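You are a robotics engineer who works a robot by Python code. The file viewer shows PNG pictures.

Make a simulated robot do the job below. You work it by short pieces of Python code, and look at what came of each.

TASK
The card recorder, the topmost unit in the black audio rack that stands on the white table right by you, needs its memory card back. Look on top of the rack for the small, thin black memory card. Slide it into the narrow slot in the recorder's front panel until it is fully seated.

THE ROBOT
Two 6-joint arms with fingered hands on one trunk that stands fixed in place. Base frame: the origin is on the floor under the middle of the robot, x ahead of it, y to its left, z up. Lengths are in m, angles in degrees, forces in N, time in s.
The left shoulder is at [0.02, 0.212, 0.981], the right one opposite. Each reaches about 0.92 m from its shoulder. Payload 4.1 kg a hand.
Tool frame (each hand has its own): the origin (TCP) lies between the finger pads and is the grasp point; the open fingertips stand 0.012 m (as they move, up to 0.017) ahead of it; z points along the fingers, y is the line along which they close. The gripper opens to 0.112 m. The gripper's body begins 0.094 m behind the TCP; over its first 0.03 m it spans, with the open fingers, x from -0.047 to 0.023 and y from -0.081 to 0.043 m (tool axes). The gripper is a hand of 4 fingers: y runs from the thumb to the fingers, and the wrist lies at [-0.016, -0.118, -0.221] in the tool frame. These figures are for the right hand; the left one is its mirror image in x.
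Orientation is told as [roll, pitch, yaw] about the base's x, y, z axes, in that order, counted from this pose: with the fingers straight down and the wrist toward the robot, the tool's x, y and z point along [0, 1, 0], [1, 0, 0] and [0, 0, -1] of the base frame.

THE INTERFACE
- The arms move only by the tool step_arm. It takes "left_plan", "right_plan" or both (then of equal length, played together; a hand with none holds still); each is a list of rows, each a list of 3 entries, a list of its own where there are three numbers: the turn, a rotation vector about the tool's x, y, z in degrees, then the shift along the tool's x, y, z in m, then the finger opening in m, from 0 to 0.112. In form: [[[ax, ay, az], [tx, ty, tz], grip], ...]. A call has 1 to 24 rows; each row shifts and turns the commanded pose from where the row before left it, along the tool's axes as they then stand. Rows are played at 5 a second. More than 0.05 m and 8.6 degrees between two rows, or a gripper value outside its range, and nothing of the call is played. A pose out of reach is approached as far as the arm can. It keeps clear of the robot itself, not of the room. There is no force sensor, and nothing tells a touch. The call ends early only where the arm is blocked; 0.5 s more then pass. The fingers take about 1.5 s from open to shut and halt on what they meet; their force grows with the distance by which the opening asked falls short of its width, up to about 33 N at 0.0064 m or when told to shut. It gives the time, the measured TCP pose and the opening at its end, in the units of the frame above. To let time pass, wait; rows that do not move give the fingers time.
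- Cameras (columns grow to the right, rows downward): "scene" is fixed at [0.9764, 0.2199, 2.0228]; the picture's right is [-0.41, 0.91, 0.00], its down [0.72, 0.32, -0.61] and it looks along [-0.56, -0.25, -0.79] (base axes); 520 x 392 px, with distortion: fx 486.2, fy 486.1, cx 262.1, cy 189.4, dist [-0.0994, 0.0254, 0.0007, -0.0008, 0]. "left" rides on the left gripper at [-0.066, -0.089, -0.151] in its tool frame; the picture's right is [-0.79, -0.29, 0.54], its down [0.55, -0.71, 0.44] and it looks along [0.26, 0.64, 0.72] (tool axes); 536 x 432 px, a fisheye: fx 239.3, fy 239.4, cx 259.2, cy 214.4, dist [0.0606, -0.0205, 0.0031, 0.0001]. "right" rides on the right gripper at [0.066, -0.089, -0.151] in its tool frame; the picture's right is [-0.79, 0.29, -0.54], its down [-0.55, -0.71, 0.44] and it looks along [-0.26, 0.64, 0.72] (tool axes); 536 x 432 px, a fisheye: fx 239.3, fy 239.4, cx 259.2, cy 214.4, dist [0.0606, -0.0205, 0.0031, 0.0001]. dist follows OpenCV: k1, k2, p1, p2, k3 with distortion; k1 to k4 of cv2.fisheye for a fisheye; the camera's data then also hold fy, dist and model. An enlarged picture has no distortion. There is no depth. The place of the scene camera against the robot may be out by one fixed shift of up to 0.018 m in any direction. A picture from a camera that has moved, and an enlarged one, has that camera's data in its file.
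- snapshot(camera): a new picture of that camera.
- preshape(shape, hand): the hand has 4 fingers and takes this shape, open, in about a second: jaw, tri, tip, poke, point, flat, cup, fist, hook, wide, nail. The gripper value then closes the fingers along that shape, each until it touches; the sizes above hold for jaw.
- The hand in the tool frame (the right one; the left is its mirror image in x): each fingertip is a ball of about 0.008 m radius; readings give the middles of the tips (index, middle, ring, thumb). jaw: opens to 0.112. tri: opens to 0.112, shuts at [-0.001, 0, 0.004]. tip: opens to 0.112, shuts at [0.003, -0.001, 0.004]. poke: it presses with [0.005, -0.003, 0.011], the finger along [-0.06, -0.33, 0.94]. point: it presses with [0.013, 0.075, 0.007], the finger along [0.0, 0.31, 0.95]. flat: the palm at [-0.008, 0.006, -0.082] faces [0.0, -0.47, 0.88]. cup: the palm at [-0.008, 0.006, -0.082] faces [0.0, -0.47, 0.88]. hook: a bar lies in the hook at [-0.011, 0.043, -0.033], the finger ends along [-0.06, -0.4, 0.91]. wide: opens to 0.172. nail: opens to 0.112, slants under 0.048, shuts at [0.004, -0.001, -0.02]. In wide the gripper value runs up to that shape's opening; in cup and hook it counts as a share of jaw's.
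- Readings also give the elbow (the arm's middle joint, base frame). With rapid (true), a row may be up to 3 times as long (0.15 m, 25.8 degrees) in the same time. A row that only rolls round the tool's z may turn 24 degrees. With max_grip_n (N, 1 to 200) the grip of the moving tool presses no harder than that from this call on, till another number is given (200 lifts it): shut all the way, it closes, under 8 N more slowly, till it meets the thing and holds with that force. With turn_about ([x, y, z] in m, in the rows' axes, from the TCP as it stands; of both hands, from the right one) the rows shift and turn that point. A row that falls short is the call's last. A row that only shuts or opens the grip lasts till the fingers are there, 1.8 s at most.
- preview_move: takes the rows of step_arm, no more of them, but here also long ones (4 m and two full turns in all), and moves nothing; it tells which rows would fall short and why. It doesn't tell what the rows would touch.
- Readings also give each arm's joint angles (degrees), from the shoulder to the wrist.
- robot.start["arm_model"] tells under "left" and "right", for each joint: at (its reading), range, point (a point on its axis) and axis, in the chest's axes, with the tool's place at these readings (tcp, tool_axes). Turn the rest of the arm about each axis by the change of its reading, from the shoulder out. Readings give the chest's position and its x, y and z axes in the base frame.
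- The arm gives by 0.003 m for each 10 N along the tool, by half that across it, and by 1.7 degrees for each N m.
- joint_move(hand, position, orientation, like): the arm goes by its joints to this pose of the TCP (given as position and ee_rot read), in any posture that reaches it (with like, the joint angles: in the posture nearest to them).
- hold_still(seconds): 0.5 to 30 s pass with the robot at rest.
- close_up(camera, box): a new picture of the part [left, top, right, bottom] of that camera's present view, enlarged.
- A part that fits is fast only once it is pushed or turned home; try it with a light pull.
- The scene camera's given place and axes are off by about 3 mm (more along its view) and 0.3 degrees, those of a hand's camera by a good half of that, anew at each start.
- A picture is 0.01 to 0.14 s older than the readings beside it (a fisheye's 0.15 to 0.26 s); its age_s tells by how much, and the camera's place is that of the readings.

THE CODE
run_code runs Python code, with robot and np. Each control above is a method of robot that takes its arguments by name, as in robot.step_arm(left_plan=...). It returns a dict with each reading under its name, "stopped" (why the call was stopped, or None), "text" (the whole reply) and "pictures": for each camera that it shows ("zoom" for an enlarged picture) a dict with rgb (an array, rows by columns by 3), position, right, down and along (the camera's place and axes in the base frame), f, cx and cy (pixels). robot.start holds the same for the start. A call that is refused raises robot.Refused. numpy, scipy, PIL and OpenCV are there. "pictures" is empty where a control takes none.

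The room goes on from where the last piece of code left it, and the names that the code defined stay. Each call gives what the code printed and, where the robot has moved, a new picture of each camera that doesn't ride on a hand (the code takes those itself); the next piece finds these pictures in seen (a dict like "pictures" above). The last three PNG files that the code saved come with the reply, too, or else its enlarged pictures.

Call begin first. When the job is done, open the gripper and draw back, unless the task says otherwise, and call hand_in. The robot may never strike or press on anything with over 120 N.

Request:
begin()

```text
The code runs in /workdir/runs/start0.
clock: 0.0
left_position: [0.3941, 0.2119, 1.1815]
left_ee_rot: [0.0, 0.0, 0.0]
left_opening: 0.1114
left_shape: jaw
left_fingertips: [[-0.0116, 0.0631, 0.0038], [0.0112, 0.0641, 0.0037], [0.0341, 0.0639, 0.0004], [-0.0003, -0.0637, 0.0018]]
left_joint angles: [-36.4, -6.5, 0.0, 106.0, -40.0, 63.9, 42.5]
left_elbow: [0.0145, 0.3437, 1.3306]
right_position: [0.3952, -0.2104, 1.1831]
right_ee_rot: [0.0, 0.0, -0.1]
right_opening: 0.1117
right_shape: jaw
right_fingertips: [[0.0115, 0.0629, 0.0042], [-0.0107, 0.0637, 0.004], [-0.0339, 0.0644, 0.0], [0.0002, -0.0647, 0.002]]
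right_joint angles: [-36.4, -6.5, 0.0, 106.0, -40.0, 63.9, 42.5]
right_elbow: [0.0148, -0.343, 1.3315]
chest position: [0.0001, 0.0006, 0.9812]
chest axes: [[1.0, 0.0, 0.0], [0.0, 1.0, 0.0], [0.0, 0.0, 1.0]]
at 0 s; pictures: scene
```

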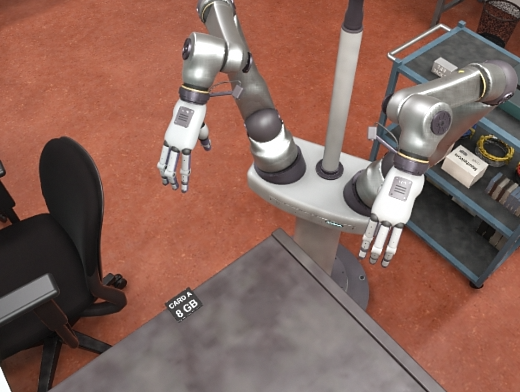

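```python
from PIL import Image
import json
def sv(p,name):
    Image.fromarray(p['rgb']).save(name)
print(robot.start.keys())
print(robot.start['arm_model'])
for k,v in robot.start['pictures']['scene'].items():
    if k!='rgb': print(k,v)
l=robot.snapshot(camera='left'); r=robot.snapshot(camera='right')
print(l['text'])
sv(l['pictures']['left'],'l.png'); sv(r['pictures']['right'],'r.png')
z=robot.close_up(camera='scene',box=[140,260,240,340]); sv(z['pictures']['zoom'],'z.png')
print({k:v for k,v in z['pictures']['zoom'].items() if k!='rgb'})
print({k:v for k,v in r['pictures']['right'].items() if k!='rgb'})
```

```text
dict_keys(['stopped', 'text', 'clock', 'left_position', 'left_ee_rot', 'left_opening', 'left_shape', 'left_fingertips', 'left_joint angles', 'left_elbow', 'right_position', 'right_ee_rot', 'right_opening', 'right_shape', 'right_fingertips', 'right_joint angles', 'right_elbow', 'chest position', 'chest axes', 'pictures', 'arm_model'])
{'left': {'at': [-36.42, -6.53, 0.0, 105.96, -40.04, 63.88, 42.47], 'range': [[-129.0, 129.0], [-84.0, 118.0], [0.0, 0.0], [2.0, 147.0], [-164.0, 164.0], [-115.0, 115.0], [-172.0, 172.0]], 'point': [[0.02, 0.1566, -0.1514], [0.02, 0.2119, 0.0], [0.0098, 0.257, 0.1016], [0.015, 0.3436, 0.35], [0.0911, 0.2981, 0.3891], [0.2764, 0.2285, 0.4235], [0.3186, 0.2285, 0.3675]], 'axis': [[0.0, 0.3429, 0.9394], [0.5937, 0.7559, -0.2759], [0.0, 0.0, 0.0], [0.5937, 0.7559, -0.2759], [-0.7938, 0.6063, -0.0468], [0.5394, 0.7375, 0.4064], [-0.6017, 0.0, 0.7987]], 'slides': [False, False, False, False, False, False, False], 'tcp': [0.3946, 0.212, 0.2021], 'tool_axes': [[0.0001, 1.0, 0.0], [1.0, -0.0001, -0.0001], [-0.0001, 0.0, -1.0]]}, 'right': {'at': [-36.42, -6.54, 0.0, 105.96, -40.04, 63.88, 42.46], 'range': [[-129.0, 129.0], [-84.0, 118.0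], [0.0, 0.0], [2.0, 147.0], [-164.0, 164.0], [-115.0, 115.0], [-172.0, 172.0]], 'point': [[0.02, -0.1566, -0.1514], [0.02, -0.2119, 0.0], [0.0098, -0.2571, 0.1016], [0.0149, -0.3436, 0.35], [0.0911, -0.2981, 0.3891], [0.2764, -0.2285, 0.4235], [0.3185, -0.2285, 0.3676]], 'axis': [[0.0, 0.3429, -0.9394], [-0.5937, 0.7559, 0.2759], [0.0, 0.0, 0.0], [-0.5937, 0.7559, 0.2759], [0.7938, 0.6064, 0.047], [-0.5394, 0.7376, -0.4063], [0.6018, 0.0001, -0.7987]], 'slides': [False, False, False, False, False, False, False], 'tcp': [0.3946, -0.212, 0.2021], 'tool_axes': [[-0.0003, 1.0, -0.0001], [1.0, 0.0003, 0.0], [0.0, -0.0001, -1.0]]}}
position [0.9764 0.2199 2.0228]
right [-0.4099  0.9121  0.    ]
down [ 0.7214  0.3242 -0.612 ]
along [-0.5582 -0.2509 -0.7909]
f 486.2
cx 262.1
cy 189.4
fy 486.1
dist [-0.0994  0.0254  0.0007 -0.0008  0.    ]
model radial
age_s 0.124
taken
{'position': array([0.9764, 0.2199, 2.0228]), 'right': array([-0.4099,  0.9121,  0.    ]), 'down': array([ 0.7214,  0.3242, -0.612 ]), 'along': array([-0.5582, -0.2509, -0.7909]), 'f': 2319.9, 'cx': 608.1, 'cy': -337.7, 'age_s': 0.124}
{'position': array([ 0.3045, -0.1478,  1.3341]), 'right': array([ 0.2869, -0.7917,  0.5394]), 'down': array([-0.7099, -0.5537, -0.4351]), 'along': array([ 0.6432, -0.2581, -0.7209]), 'f': 239.3, 'cx': 259.2, 'cy': 214.4, 'fy': 239.4, 'dist': array([ 0.0606, -0.0205,  0.0031,  0.0001]), 'model': 'fisheye', 'age_s': 0.201}
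at 0 s; pictures: l.png, r.png, z.png
```

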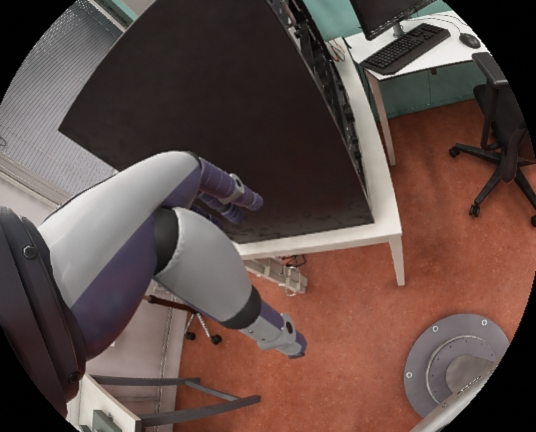

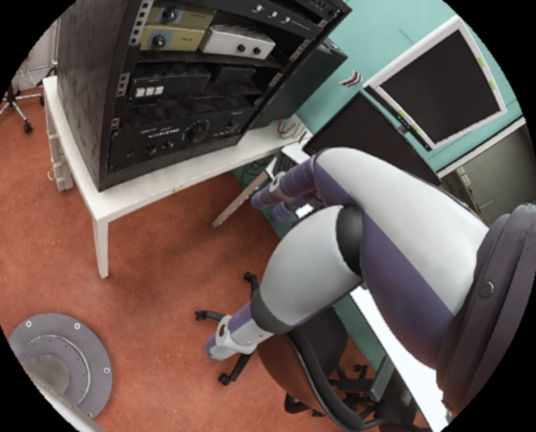

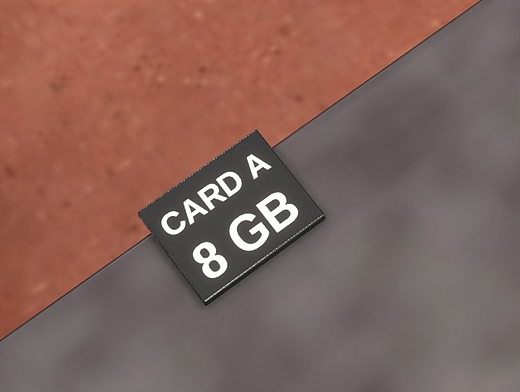

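```python
import cv2
from scipy.spatial.transform import Rotation as Rot
np.set_printoptions(precision=4,suppress=True)
def KD(p):
    return np.array([[p['f'],0,p['cx']],[0,p.get('fy',p['f']),p['cy']],[0,0,1.]])
def Rc(p): return np.array([p['right'],p['down'],p['along']]).T
def ray(p,u,v):
    K=KD(p); pt=np.array([[[u,v]]],float)
    m=p.get('model')
    if m=='fisheye':
        x=(u-p['cx'])/p['f']; y=(v-p['cy'])/p['fy']; td=np.hypot(x,y); k=p['dist']; t=td
        for _ in range(20):
            t=t-(t*(1+k[0]*t**2+k[1]*t**4+k[2]*t**6+k[3]*t**8)-td)/(1+3*k[0]*t**2+5*k[1]*t**4+7*k[2]*t**6+9*k[3]*t**8)
        d=np.array([np.sin(t)*x/td,np.sin(t)*y/td,np.cos(t)])
    elif m=='radial':
        n=cv2.undistortPoints(pt,K,np.array(p['dist']))[0,0]; d=np.array([n[0],n[1],1])
    else:
        d=np.array([(u-p['cx'])/p['f'],(v-p['cy'])/p.get('fy',p['f']),1])
    d=Rc(p)@d
    return np.array(p['position']),d/np.linalg.norm(d)
def proj(p,P):
    c=Rc(p).T@(np.array(P)-p['position']); m=p.get('model')
    if m=='fisheye':
        r=np.hypot(c[0],c[1]); t=np.arctan2(r,c[2]); k=p['dist']; td=t*(1+k[0]*t**2+k[1]*t**4+k[2]*t**6+k[3]*t**8)
        return np.array([p['cx']+p['f']*td*c[0]/r,p['cy']+p['fy']*td*c[1]/r])
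    if m=='radial':
        return cv2.projectPoints(c.reshape(1,1,3),np.zeros(3),np.zeros(3),KD(p),np.array(p['dist']))[0][0,0]
    return np.array([p['cx']+p['f']*c[0]/c[2],p['cy']+p.get('fy',p['f'])*c[1]/c[2]])
def tri(rays):
    A=np.zeros((3,3));b=np.zeros(3)
    for o,d in rays:
        M=np.eye(3)-np.outer(d,d);A+=M;b+=M@o
    P=np.linalg.solve(A,b)
    return P,[float(np.linalg.norm(np.cross(P-o,d))) for o,d in rays]
def hit(r,z): o,d=r; return o+d*(z-o[2])/d[2]
def hitp(r,P,n): o,d=r; return o+d*((np.array(P)-o)@n)/(d@n)
def big(p,name,s=2):
    im=Image.fromarray(p['rgb']); im.resize((im.width*s,im.height*s),Image.LANCZOS).save(name)
S0=robot.start['pictures']['scene']; L0=l['pictures']['left']; R0=r['pictures']['right']; Z0=z['pictures']['zoom']
big(L0,'l.png');big(R0,'r.png');big(S0,'s.png')
print('table corner',tri([ray(L0,401,233),ray(R0,96,219)]))
print('rack bottom corner',tri([ray(L0,373,223),ray(R0,99,191)]))
for zz in [1.2,1.3,1.4,1.5]: print(zz,hit(ray(S0,278,229),zz),hit(ray(S0,45,392),zz),hit(ray(S0,183,304),zz))
```

```text
table corner (array([0.5115, 0.0325, 0.744 ]), [0.0016464775602241333, 0.0016464775602239492])
rack bottom corner (array([0.5767, 0.0757, 0.7474]), [0.0011906319450366598, 0.0011906319450365006])
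1.2 [0.4746 0.0294 1.2   ] [ 0.9314 -0.1955  1.2   ] [ 0.6954 -0.0643  1.2   ]
1.3 [0.5356 0.0526 1.3   ] [ 0.9369 -0.145   1.3   ] [ 0.7296 -0.0297  1.3   ]
1.4 [0.5965 0.0757 1.4   ] [ 0.9424 -0.0945  1.4   ] [0.7637 0.0048 1.4   ]
1.5 [0.6575 0.0989 1.5   ] [ 0.9478 -0.044   1.5   ] [0.7979 0.0393 1.5   ]
at 0 s; pictures: l.png, r.png, s.png
```

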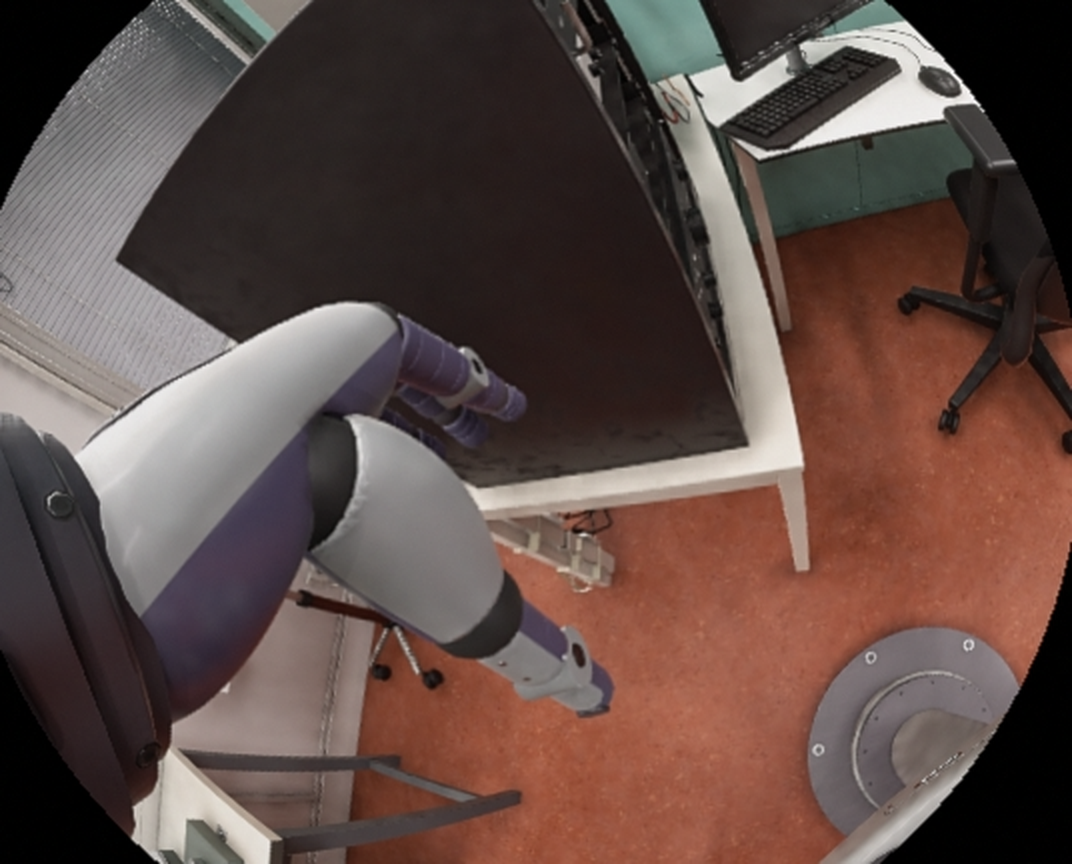

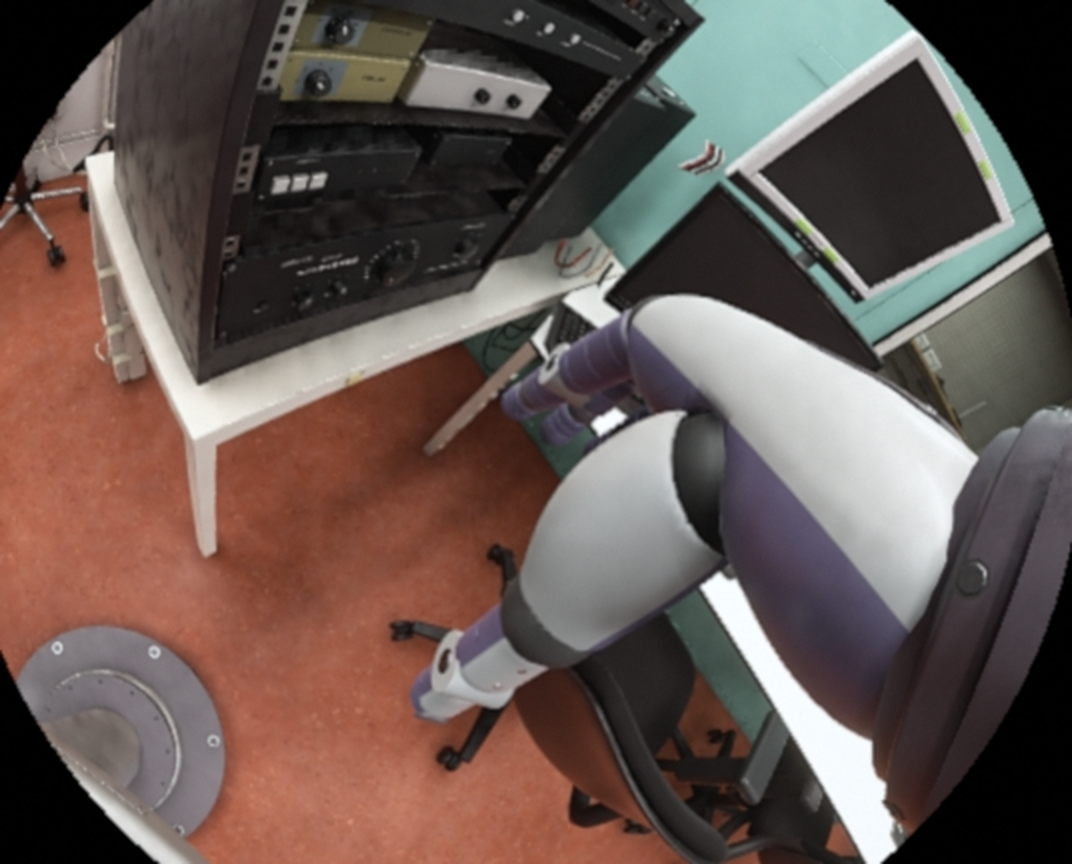

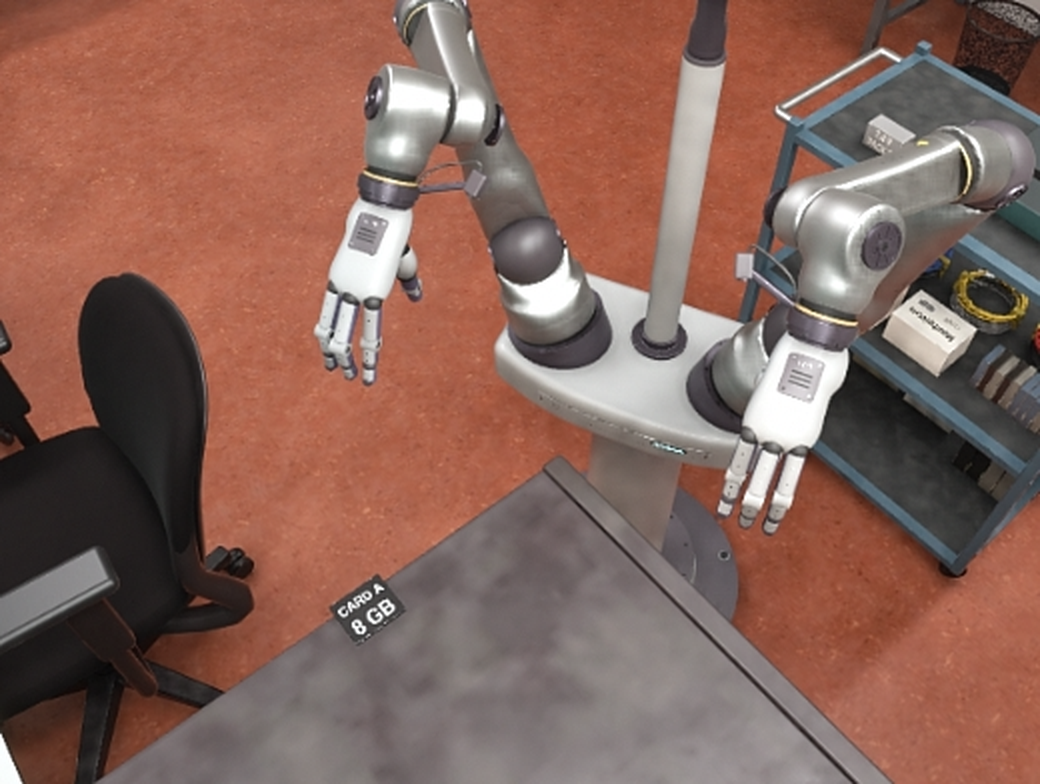

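```python
B0=np.array([[0,1,0],[1,0,0],[0,0,-1.]]).T
def rpy2R(a): return Rot.from_euler('xyz',a,degrees=True).as_matrix()@B0
def R2rpy(R): return Rot.from_matrix(R@B0.T).as_euler('xyz',degrees=True)
last=robot.start
def upd(o):
    global last
    if 'right_position' in o: last=o
    return o
def pose(h,o=None):
    o=o or last
    return np.array(o[h+'_position']),rpy2R(o[h+'_ee_rot'])
def rows_to(p0,R0_,p1,R1,g,step=0.03,ang=6,n=None):
    rv=Rot.from_matrix(R0_.T@R1).as_rotvec(degrees=True)
    d=np.array(p1)-p0
    if n is None: n=max(1,int(np.ceil(max(np.linalg.norm(d)/step,np.linalg.norm(rv)/ang))))
    rows=[];R=R0_.copy()
    for i in range(n):
        rows.append([list(map(float,rv/n)),list(map(float,R.T@d/n)),float(g)])
        R=R@Rot.from_rotvec(rv/n,degrees=True).as_matrix()
    return rows
grip={'left':0.112,'right':0.112}
def show(h,o=None):
    o=o or last
    print('t',o['clock'],h,o[h+'_position'],o[h+'_ee_rot'],'open',o[h+'_opening'],'J',o[h+'_joint angles'],'elbow',o[h+'_elbow'],'stopped',o['stopped'])
def move(h,p1,R1=None,g=None,step=0.03,ang=6,n=None,**kw):
    p0,R0_=pose(h)
    if R1 is None: R1=R0_
    if g is not None: grip[h]=g
    rows=rows_to(p0,R0_,p1,R1,grip[h],step,ang,n)
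    for i in range(0,len(rows),24):
        o=upd(robot.step_arm(**{h+'_plan':rows[i:i+24]},**kw))
        if o['stopped']: print('STOP',o['text']); break
    show(h)
    p,R=pose(h)
    print('  err mm',(p-p1)*1000,'deg',Rot.from_matrix(R@R1.T).as_rotvec(degrees=True))
    return o
def prev(h,p1,R1):
    p0,R0_=pose(h)
    rows=rows_to(p0,R0_,p1,R1,grip[h],0.04,8)
    if len(rows)>24: rows=rows_to(p0,R0_,p1,R1,grip[h],n=24)
    print(robot.preview_move(**{h+'_plan':rows})['text'])
AM=robot.start['arm_model']; CH=np.array([0,0,0.9812])
def fk(h,q,pts=False):
    m=AM[h]; T=np.eye(4); P=[]
    for i in range(7):
        a=np.array(m['axis'][i]); p=np.array(m['point'][i])
        P.append((T@np.r_[p,1])[:3]+CH)
        if np.linalg.norm(a)<0.1: continue
        R=Rot.from_rotvec(a/np.linalg.norm(a)*(q[i]-m['at'][i]),degrees=True).as_matrix()
        M=np.eye(4);M[:3,:3]=R;M[:3,3]=p-R@p;T=T@M
    p=(T@np.r_[m['tcp'],1])[:3]+CH; R=T[:3,:3]@np.array(m['tool_axes']).T
    return (p,R,P) if pts else (p,R)
from scipy.optimize import least_squares
def ik(h,p,R,q0=None):
    m=AM[h]; q0=np.array(q0 if q0 is not None else last[h+'_joint angles'],float); idx=[0,1,3,4,5,6]
    lo=np.array([m['range'][i][0] for i in idx]);hi=np.array([m['range'][i][1] for i in idx])
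    def f(x):
        q=np.zeros(7);q[idx]=x;a,b=fk(h,q)
        return np.r_[(a-p)*1000,Rot.from_matrix(b@R.T).as_rotvec(degrees=True)*3]
    s=least_squares(f,np.clip(q0[idx],lo+.1,hi-.1),bounds=(lo,hi))
    q=np.zeros(7);q[idx]=s.x
    return q.round(1),round(float(np.linalg.norm(s.fun)),2)
print(ik('right',np.array([0.62,-0.17,1.28]),rpy2R([0,-45,50])))
prev('right',np.array([0.62,-0.17,1.28]),rpy2R([0,-45,50]))
for yaw in [64,55,45,35,25]:
  for pit in [-90,-100,-80]:
    print(yaw,pit,ik('right',np.array([0.745,-0.022,1.377]),rpy2R([0,pit,yaw])))
```

```text
(array([ -3.3,  24.3,   0. ,  47.7,  47.2,  58.6, -63.2]), 0.0)
every row is in reach
right fingertips at the last pose, as now bent (base frame): [[0.64, -0.127, 1.321], [0.659, -0.141, 1.322], [0.674, -0.158, 1.325], [0.591, -0.205, 1.233]]
64 -90 (array([-10.2,  62.3,   0. ,  23.5, -68.2, -54.3,  72.2]), 18.47)
64 -100 (array([-11.6,  65.7,   0. ,  22.3, -56.5, -57.7,  64.1]), 16.9)
64 -80 (array([ -9.3,  59. ,   0. ,  24.4, -80.3, -51.4,  80.5]), 24.26)
55 -90 (array([-11. ,  61.9,   0. ,  23.4, -68. , -50.6,  67.3]), 0.61)
55 -100 (array([-12.4,  65.6,   0. ,  22. , -54.9, -55.2,  57.2]), 0.8)
55 -80 (array([-10.1,  58.2,   0. ,  24.5, -81.9, -46.8,  78.4]), 5.8)
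45 -90 (array([-15.3,  47.4,   0. ,  53.5, -48. , -49. ,  36.7]), 0.0)
45 -100 (array([-15.8,  52.1,   0. ,  50.5, -39.9, -58.3,  30.7]), 0.0)
45 -80 (array([-14.6,  45.3,   0. ,  51.3, -62. , -39.7,  49.4]), 0.0)
35 -90 (array([-19.7,  42.7,   0. ,  62.1, -31.9, -45.7,  16.1]), 0.0)
35 -100 (array([-19.3,  47.7,   0. ,  59.4, -28.3, -57.5,  13.2]), 0.0)
35 -80 (array([-20.1,  39.8,   0. ,  61. , -39.7, -32.8,  23.6]), 0.0)
25 -90 (array([-24.1,  40.7,   0. ,  65. , -15.2, -44. ,  -3.9]), 0.0)
25 -100 (array([-22.9,  45.7,   0. ,  63.1, -16.6, -57.2,  -3.1]), 0.0)
25 -80 (array([-25.5,  37.8,   0. ,  62.2, -13.8, -28.2,  -4.8]), 0.0)
at 0 s; pictures: scene
```

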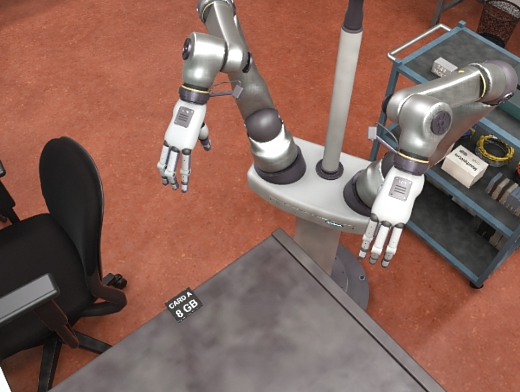

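```python
move('right',np.array([0.62,-0.19,1.28]),rpy2R([0,-50,45]))
R1=robot.snapshot(camera='right')['pictures']['right']; big(R1,'r.png')
```

```text
t 2.9 right [0.6179, -0.1921, 1.2796] [-0.3, -50.1, 45.3] open 0.1118 J [0.0, 19.7, 0.0, 57.4, 55.7, 51.4, -72.2] elbow [0.1802, -0.328, 1.3005] stopped None
  err mm [-2.1 -2.1 -0.4] deg [-0.065  -0.2071  0.07  ]
at 3 s; pictures: scene, r.png
```

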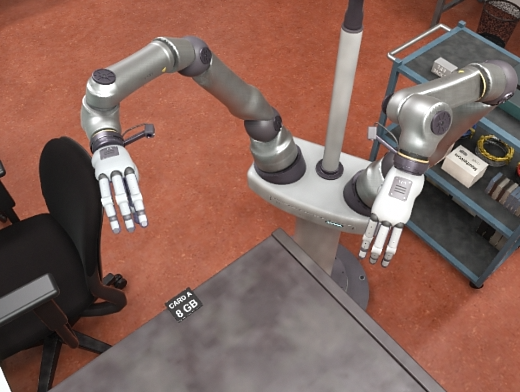

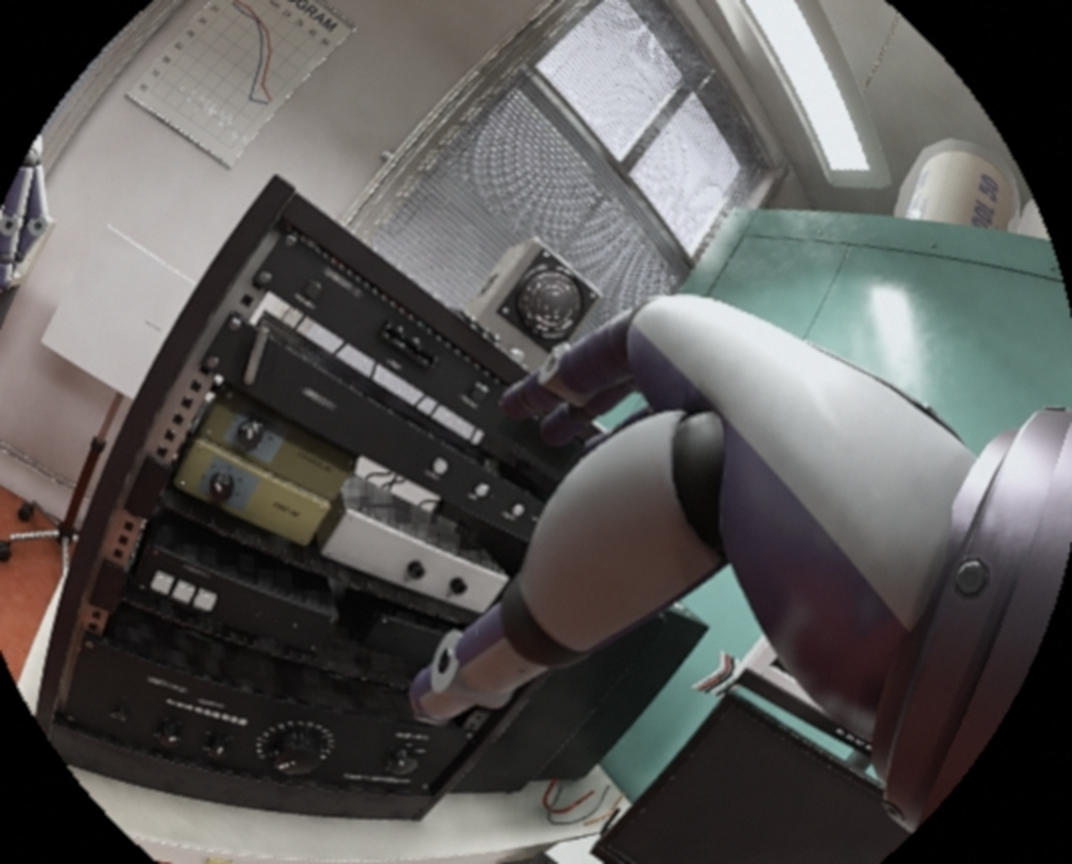

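```python
def zoom(cam,box,name=None,gam=0.6):
    p=robot.close_up(camera=cam,box=box)['pictures']['zoom']
    if name:
        im=(255*(p['rgb']/255.)**gam).astype(np.uint8); im=Image.fromarray(im); im.resize((im.width*2,im.height*2),Image.LANCZOS).save(name)
    return p
Z1=zoom('right',[120,80,270,230],'z.png')
Z1b=zoom('right',[170,135,250,200],'z2.png')
print(Z1['rgb'].shape,{k:v for k,v in Z1.items() if k!='rgb'})
print(tri([ray(S0,278,229),ray(R1,138.5,87.5)]))
```

```text
(536, 536, 3) {'position': array([ 0.4497, -0.2684,  1.308 ]), 'right': array([ 0.396 , -0.7216,  0.5679]), 'down': array([ 0.3074, -0.4786, -0.8225]), 'along': array([0.8652, 0.5003, 0.0323]), 'f': 698.2, 'cx': 501.3, 'cy': 484.6, 'age_s': 0.209}
(array([0.5714, 0.0677, 1.3639]), [0.002728485879351475, 0.0027284858793515773])
at 3 s; pictures: z.png, z2.png
```

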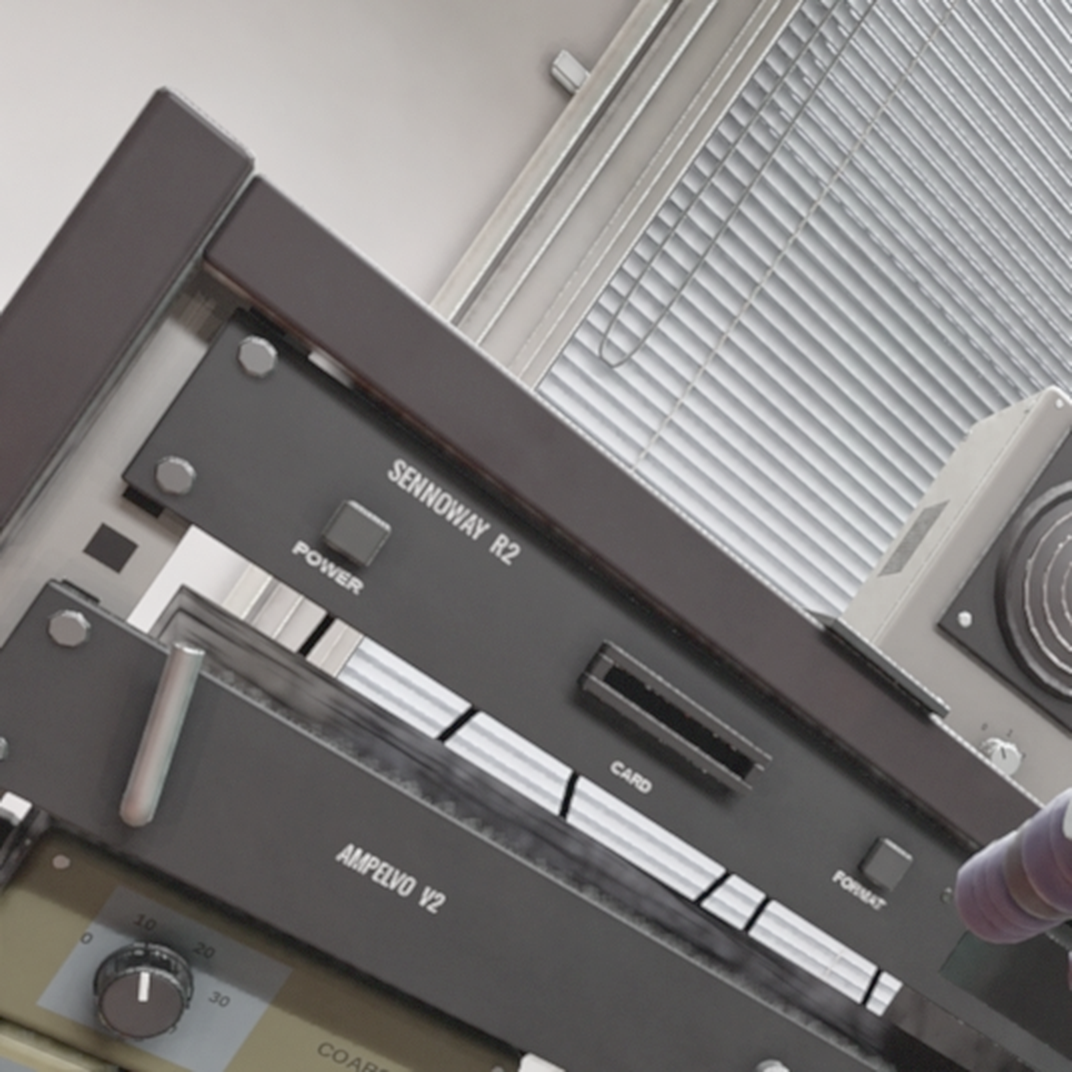

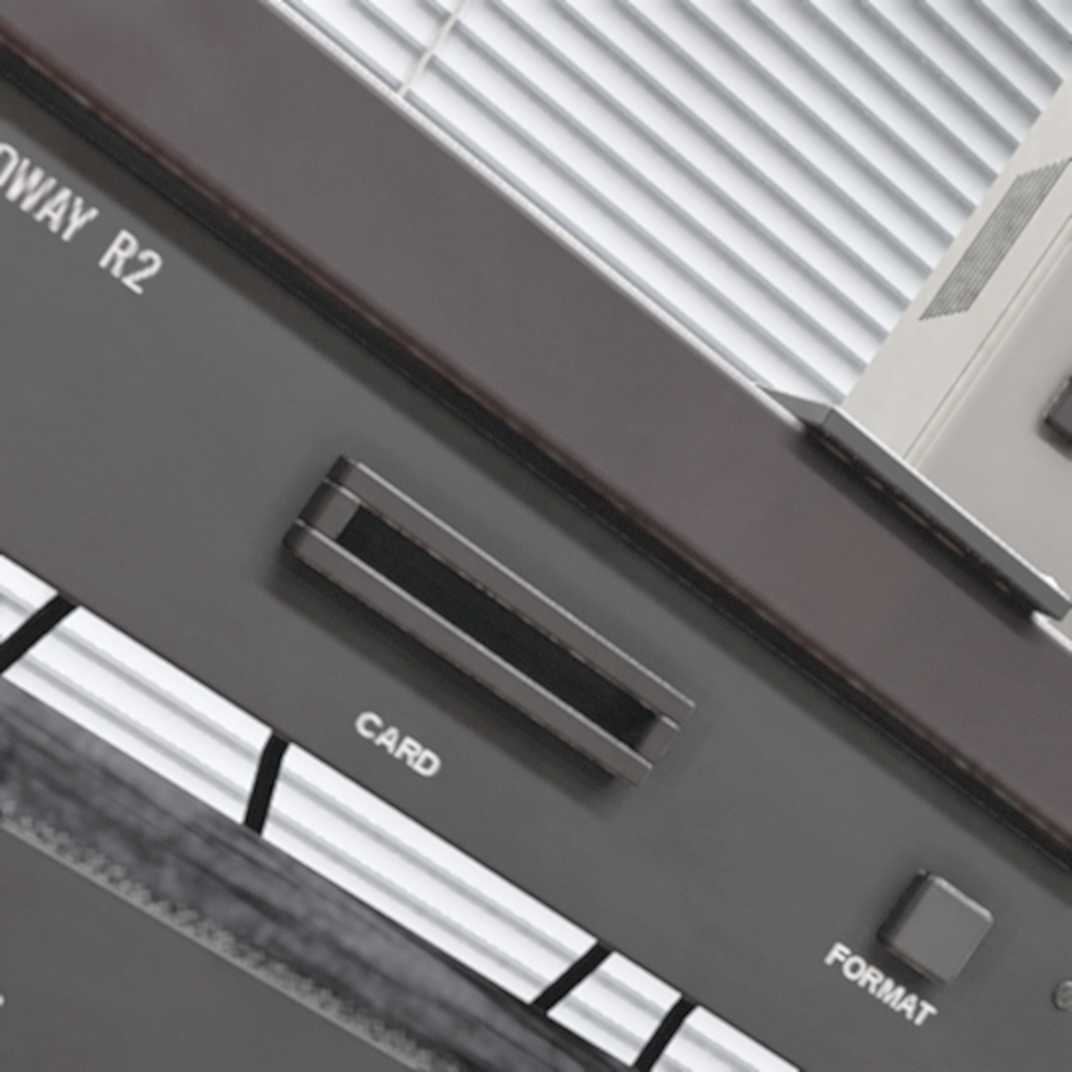

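```python
for px in [(138,211),(257,130),(326,214),(204,302)]: print(hit(ray(Z0,*px),1.3672))
print('edge',hit(ray(Z0,0,341),1.3639),hit(ray(Z0,481,0),1.3639))
print(ik('right',np.array([0.72,-0.13,1.33]),rpy2R([0,-55,60])))
prev('right',np.array([0.72,-0.13,1.33]),rpy2R([0,-55,60]))
print(ik('right',np.array([0.69,-0.11,1.30]),rpy2R([0,-55,55])))
prev('right',np.array([0.69,-0.11,1.30]),rpy2R([0,-55,55]))
```

```text
[ 0.763  -0.0317  1.3672]
[ 0.7249 -0.0121  1.3672]
[0.7406 0.0206 1.3672]
[0.7797 0.001  1.3672]
edge [ 0.8136 -0.0485  1.3639] [0.6539 0.03   1.3639]
(array([ -4.1,  50.3,   0. ,   2.5,  54.6,  64.3, -53.6]), 33.84)
right hand would fall short: row 3, 4 (row 3: the arm is stretched; short by 0.026 m and 3.0 degrees; no clear posture reaches the last pose from here; it does with the tool turned by [12.0, -21.0, -17.0] degrees about the base axes)
right fingertips at the last pose, as now bent (base frame): [[0.731, -0.089, 1.379], [0.751, -0.1, 1.379], [0.77, -0.114, 1.382], [0.704, -0.159, 1.276]]
(array([ -5.5,  45.4,   0. ,  14.1,  53.1,  64.5, -57.1]), 0.0)
every row is in reach
right fingertips at the last pose, as now bent (base frame): [[0.704, -0.07, 1.349], [0.724, -0.082, 1.35], [0.741, -0.098, 1.352], [0.671, -0.138, 1.246]]
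at 3 s; pictures: scene
```

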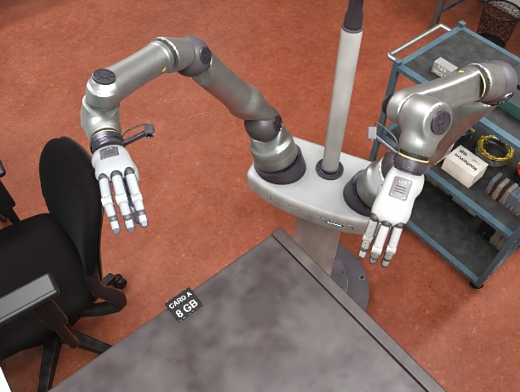

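```python
move('right',np.array([0.685,-0.115,1.30]),rpy2R([0,-62,55]))
R2=robot.snapshot(camera='right')['pictures']['right']; big(R2,'r.png')
def zoomat(cam,P,half,name=None,gam=0.6):
    p=robot.snapshot(camera=cam)['pictures'][cam]
    u,v=proj(p,P); 
    W,H=p['rgb'].shape[1],p['rgb'].shape[0]
    u=min(max(u,half),W-half); v=min(max(v,half),H-half)
    return zoom(cam,[int(u-half),int(v-half),int(u+half),int(v+half)],name,gam)
nin=np.array([0.4415,0.8973,0]); tt=np.array([0.8973,-0.4415,0]); up=np.array([0,0,1.])
E0=np.array([0.6539,0.03,1.3639])
Ps=hitp(ray(Z1b,250,310),E0+0.005*nin,nin); print(Ps)
Z2=zoomat('right',(Ps+np.array([0.744,-0.022,1.365]))/2,60,'z.png')
```

```text
t 4.1 right [0.686, -0.1115, 1.2978] [0.3, -62.0, 54.6] open 0.1117 J [-2.6, 39.1, 0.0, 31.5, 67.6, 58.3, -72.9] elbow [0.2843, -0.2928, 1.2397] stopped None
  err mm [ 1.   3.5 -2.2] deg [ 0.0812  0.1151 -0.1351]
[0.7121 0.007  1.3258]
at 4 s; pictures: scene, r.png, z.png
```

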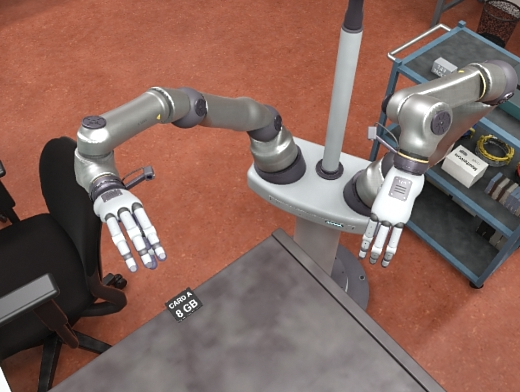

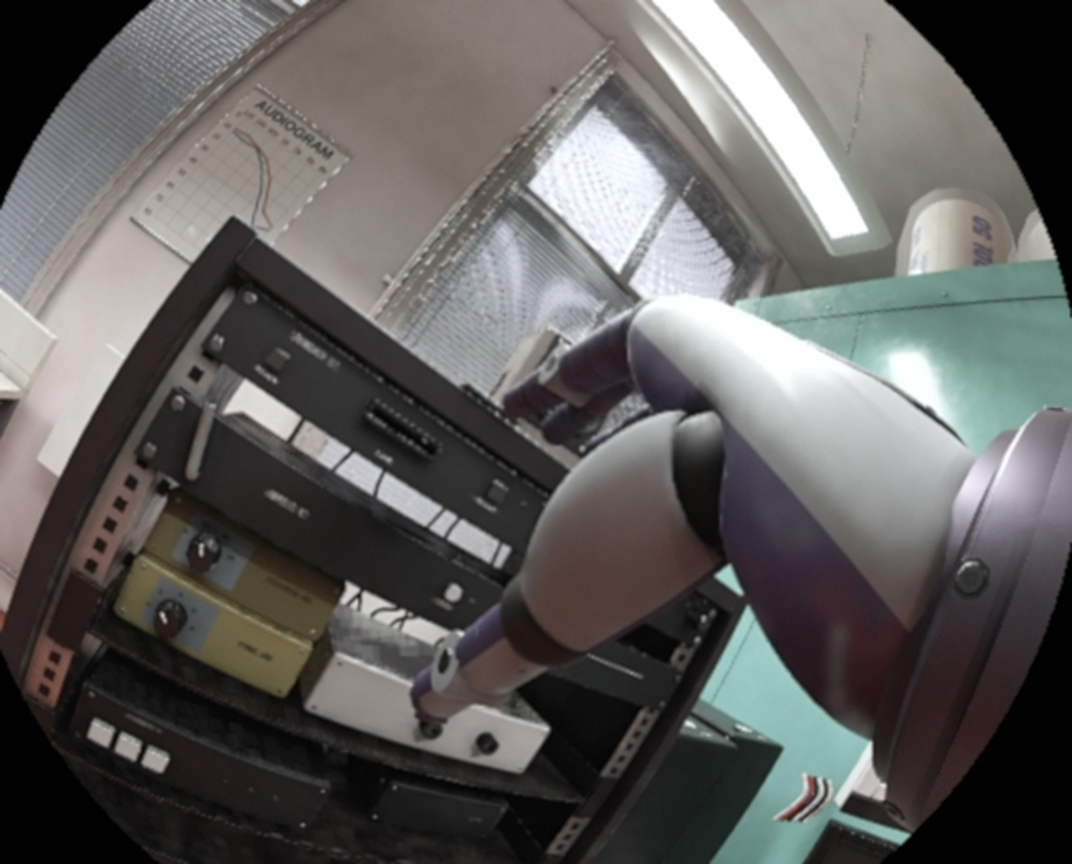

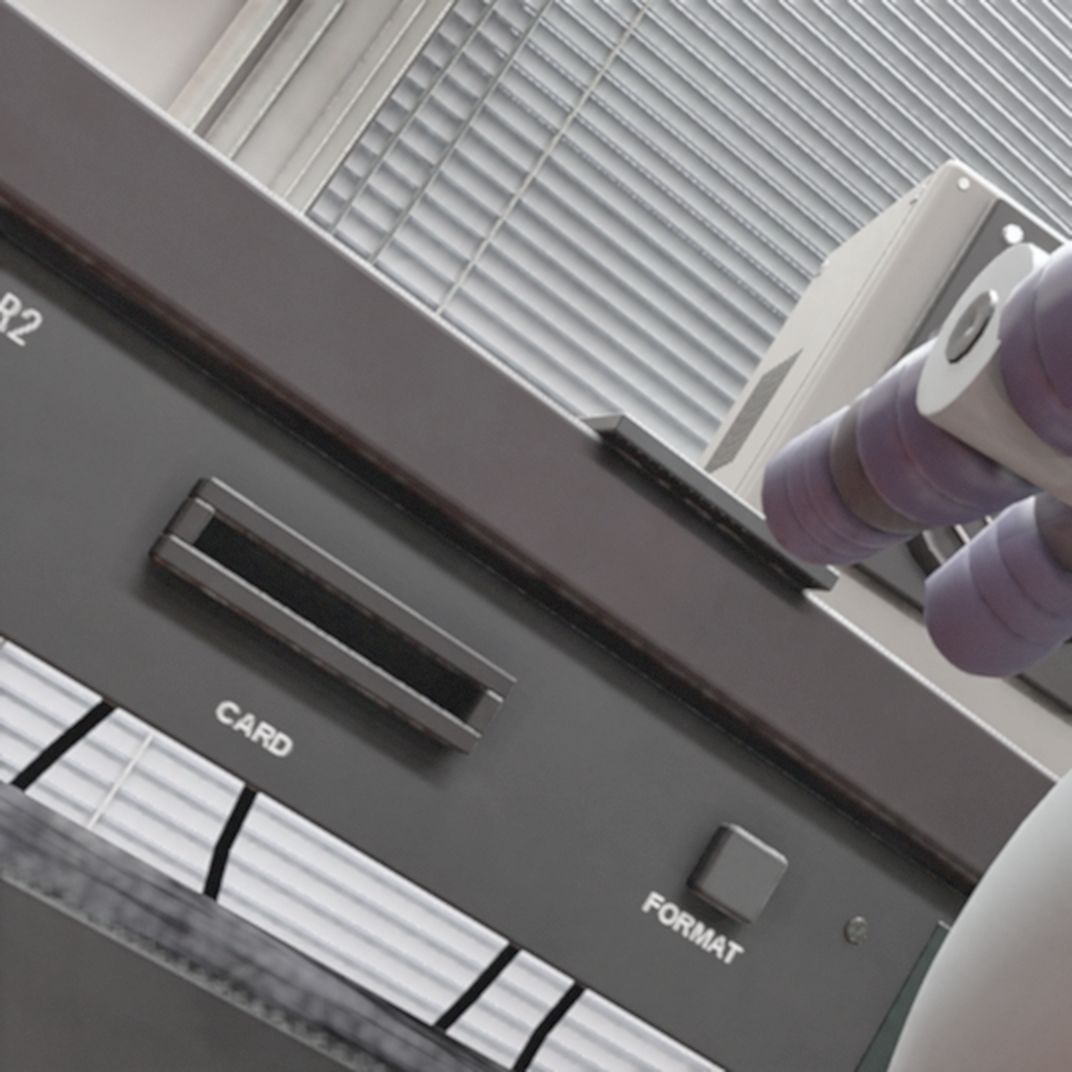

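```python
o=upd(robot.hold_still(seconds=0.5)); show('right')
pl=np.array([0.465,0.13,1.285]); Rl=rpy2R([0,-35,8])
print(ik('left',pl,Rl)); prev('left',pl,Rl)
move('left',pl,Rl)
o=upd(robot.hold_still(seconds=0.5)); show('left')
L1=robot.snapshot(camera='left')['pictures']['left']; big(L1,'l.png')
ZL1=zoomat('left',(Ps+np.array([0.744,-0.022,1.365]))/2,36,'z.png')
```

```text
t 4.6 right [0.6862, -0.112, 1.2976] [0.3, -61.9, 54.6] open 0.1117 J [-2.6, 39.0, 0.0, 31.8, 67.8, 58.2, -73.1] elbow [0.2819, -0.2925, 1.2389] stopped None
(array([-47.3,  -1.8,   0. , 114. , -86.6,  58.2,  87. ]), 0.0)
every row is in reach
left fingertips at the last pose, as now bent (base frame): [[0.521, 0.126, 1.319], [0.518, 0.149, 1.32], [0.513, 0.171, 1.323], [0.415, 0.123, 1.248]]
t 6.4 left [0.4654, 0.1299, 1.2853] [-0.1, -34.9, 8.1] open 0.1117 J [-47.3, -1.8, 0.0, 113.5, -86.3, 58.1, 86.6] elbow [0.0382, 0.3219, 1.3363] stopped None
  err mm [ 0.4 -0.1  0.3] deg [-0.0952  0.0875  0.0427]
t 6.9 left [0.4654, 0.1302, 1.2851] [-0.1, -34.9, 8.1] open 0.1117 J [-47.3, -1.8, 0.0, 113.6, -86.3, 58.1, 86.6] elbow [0.0382, 0.3219, 1.3363] stopped None
at 7 s; pictures: scene, l.png, z.png
```

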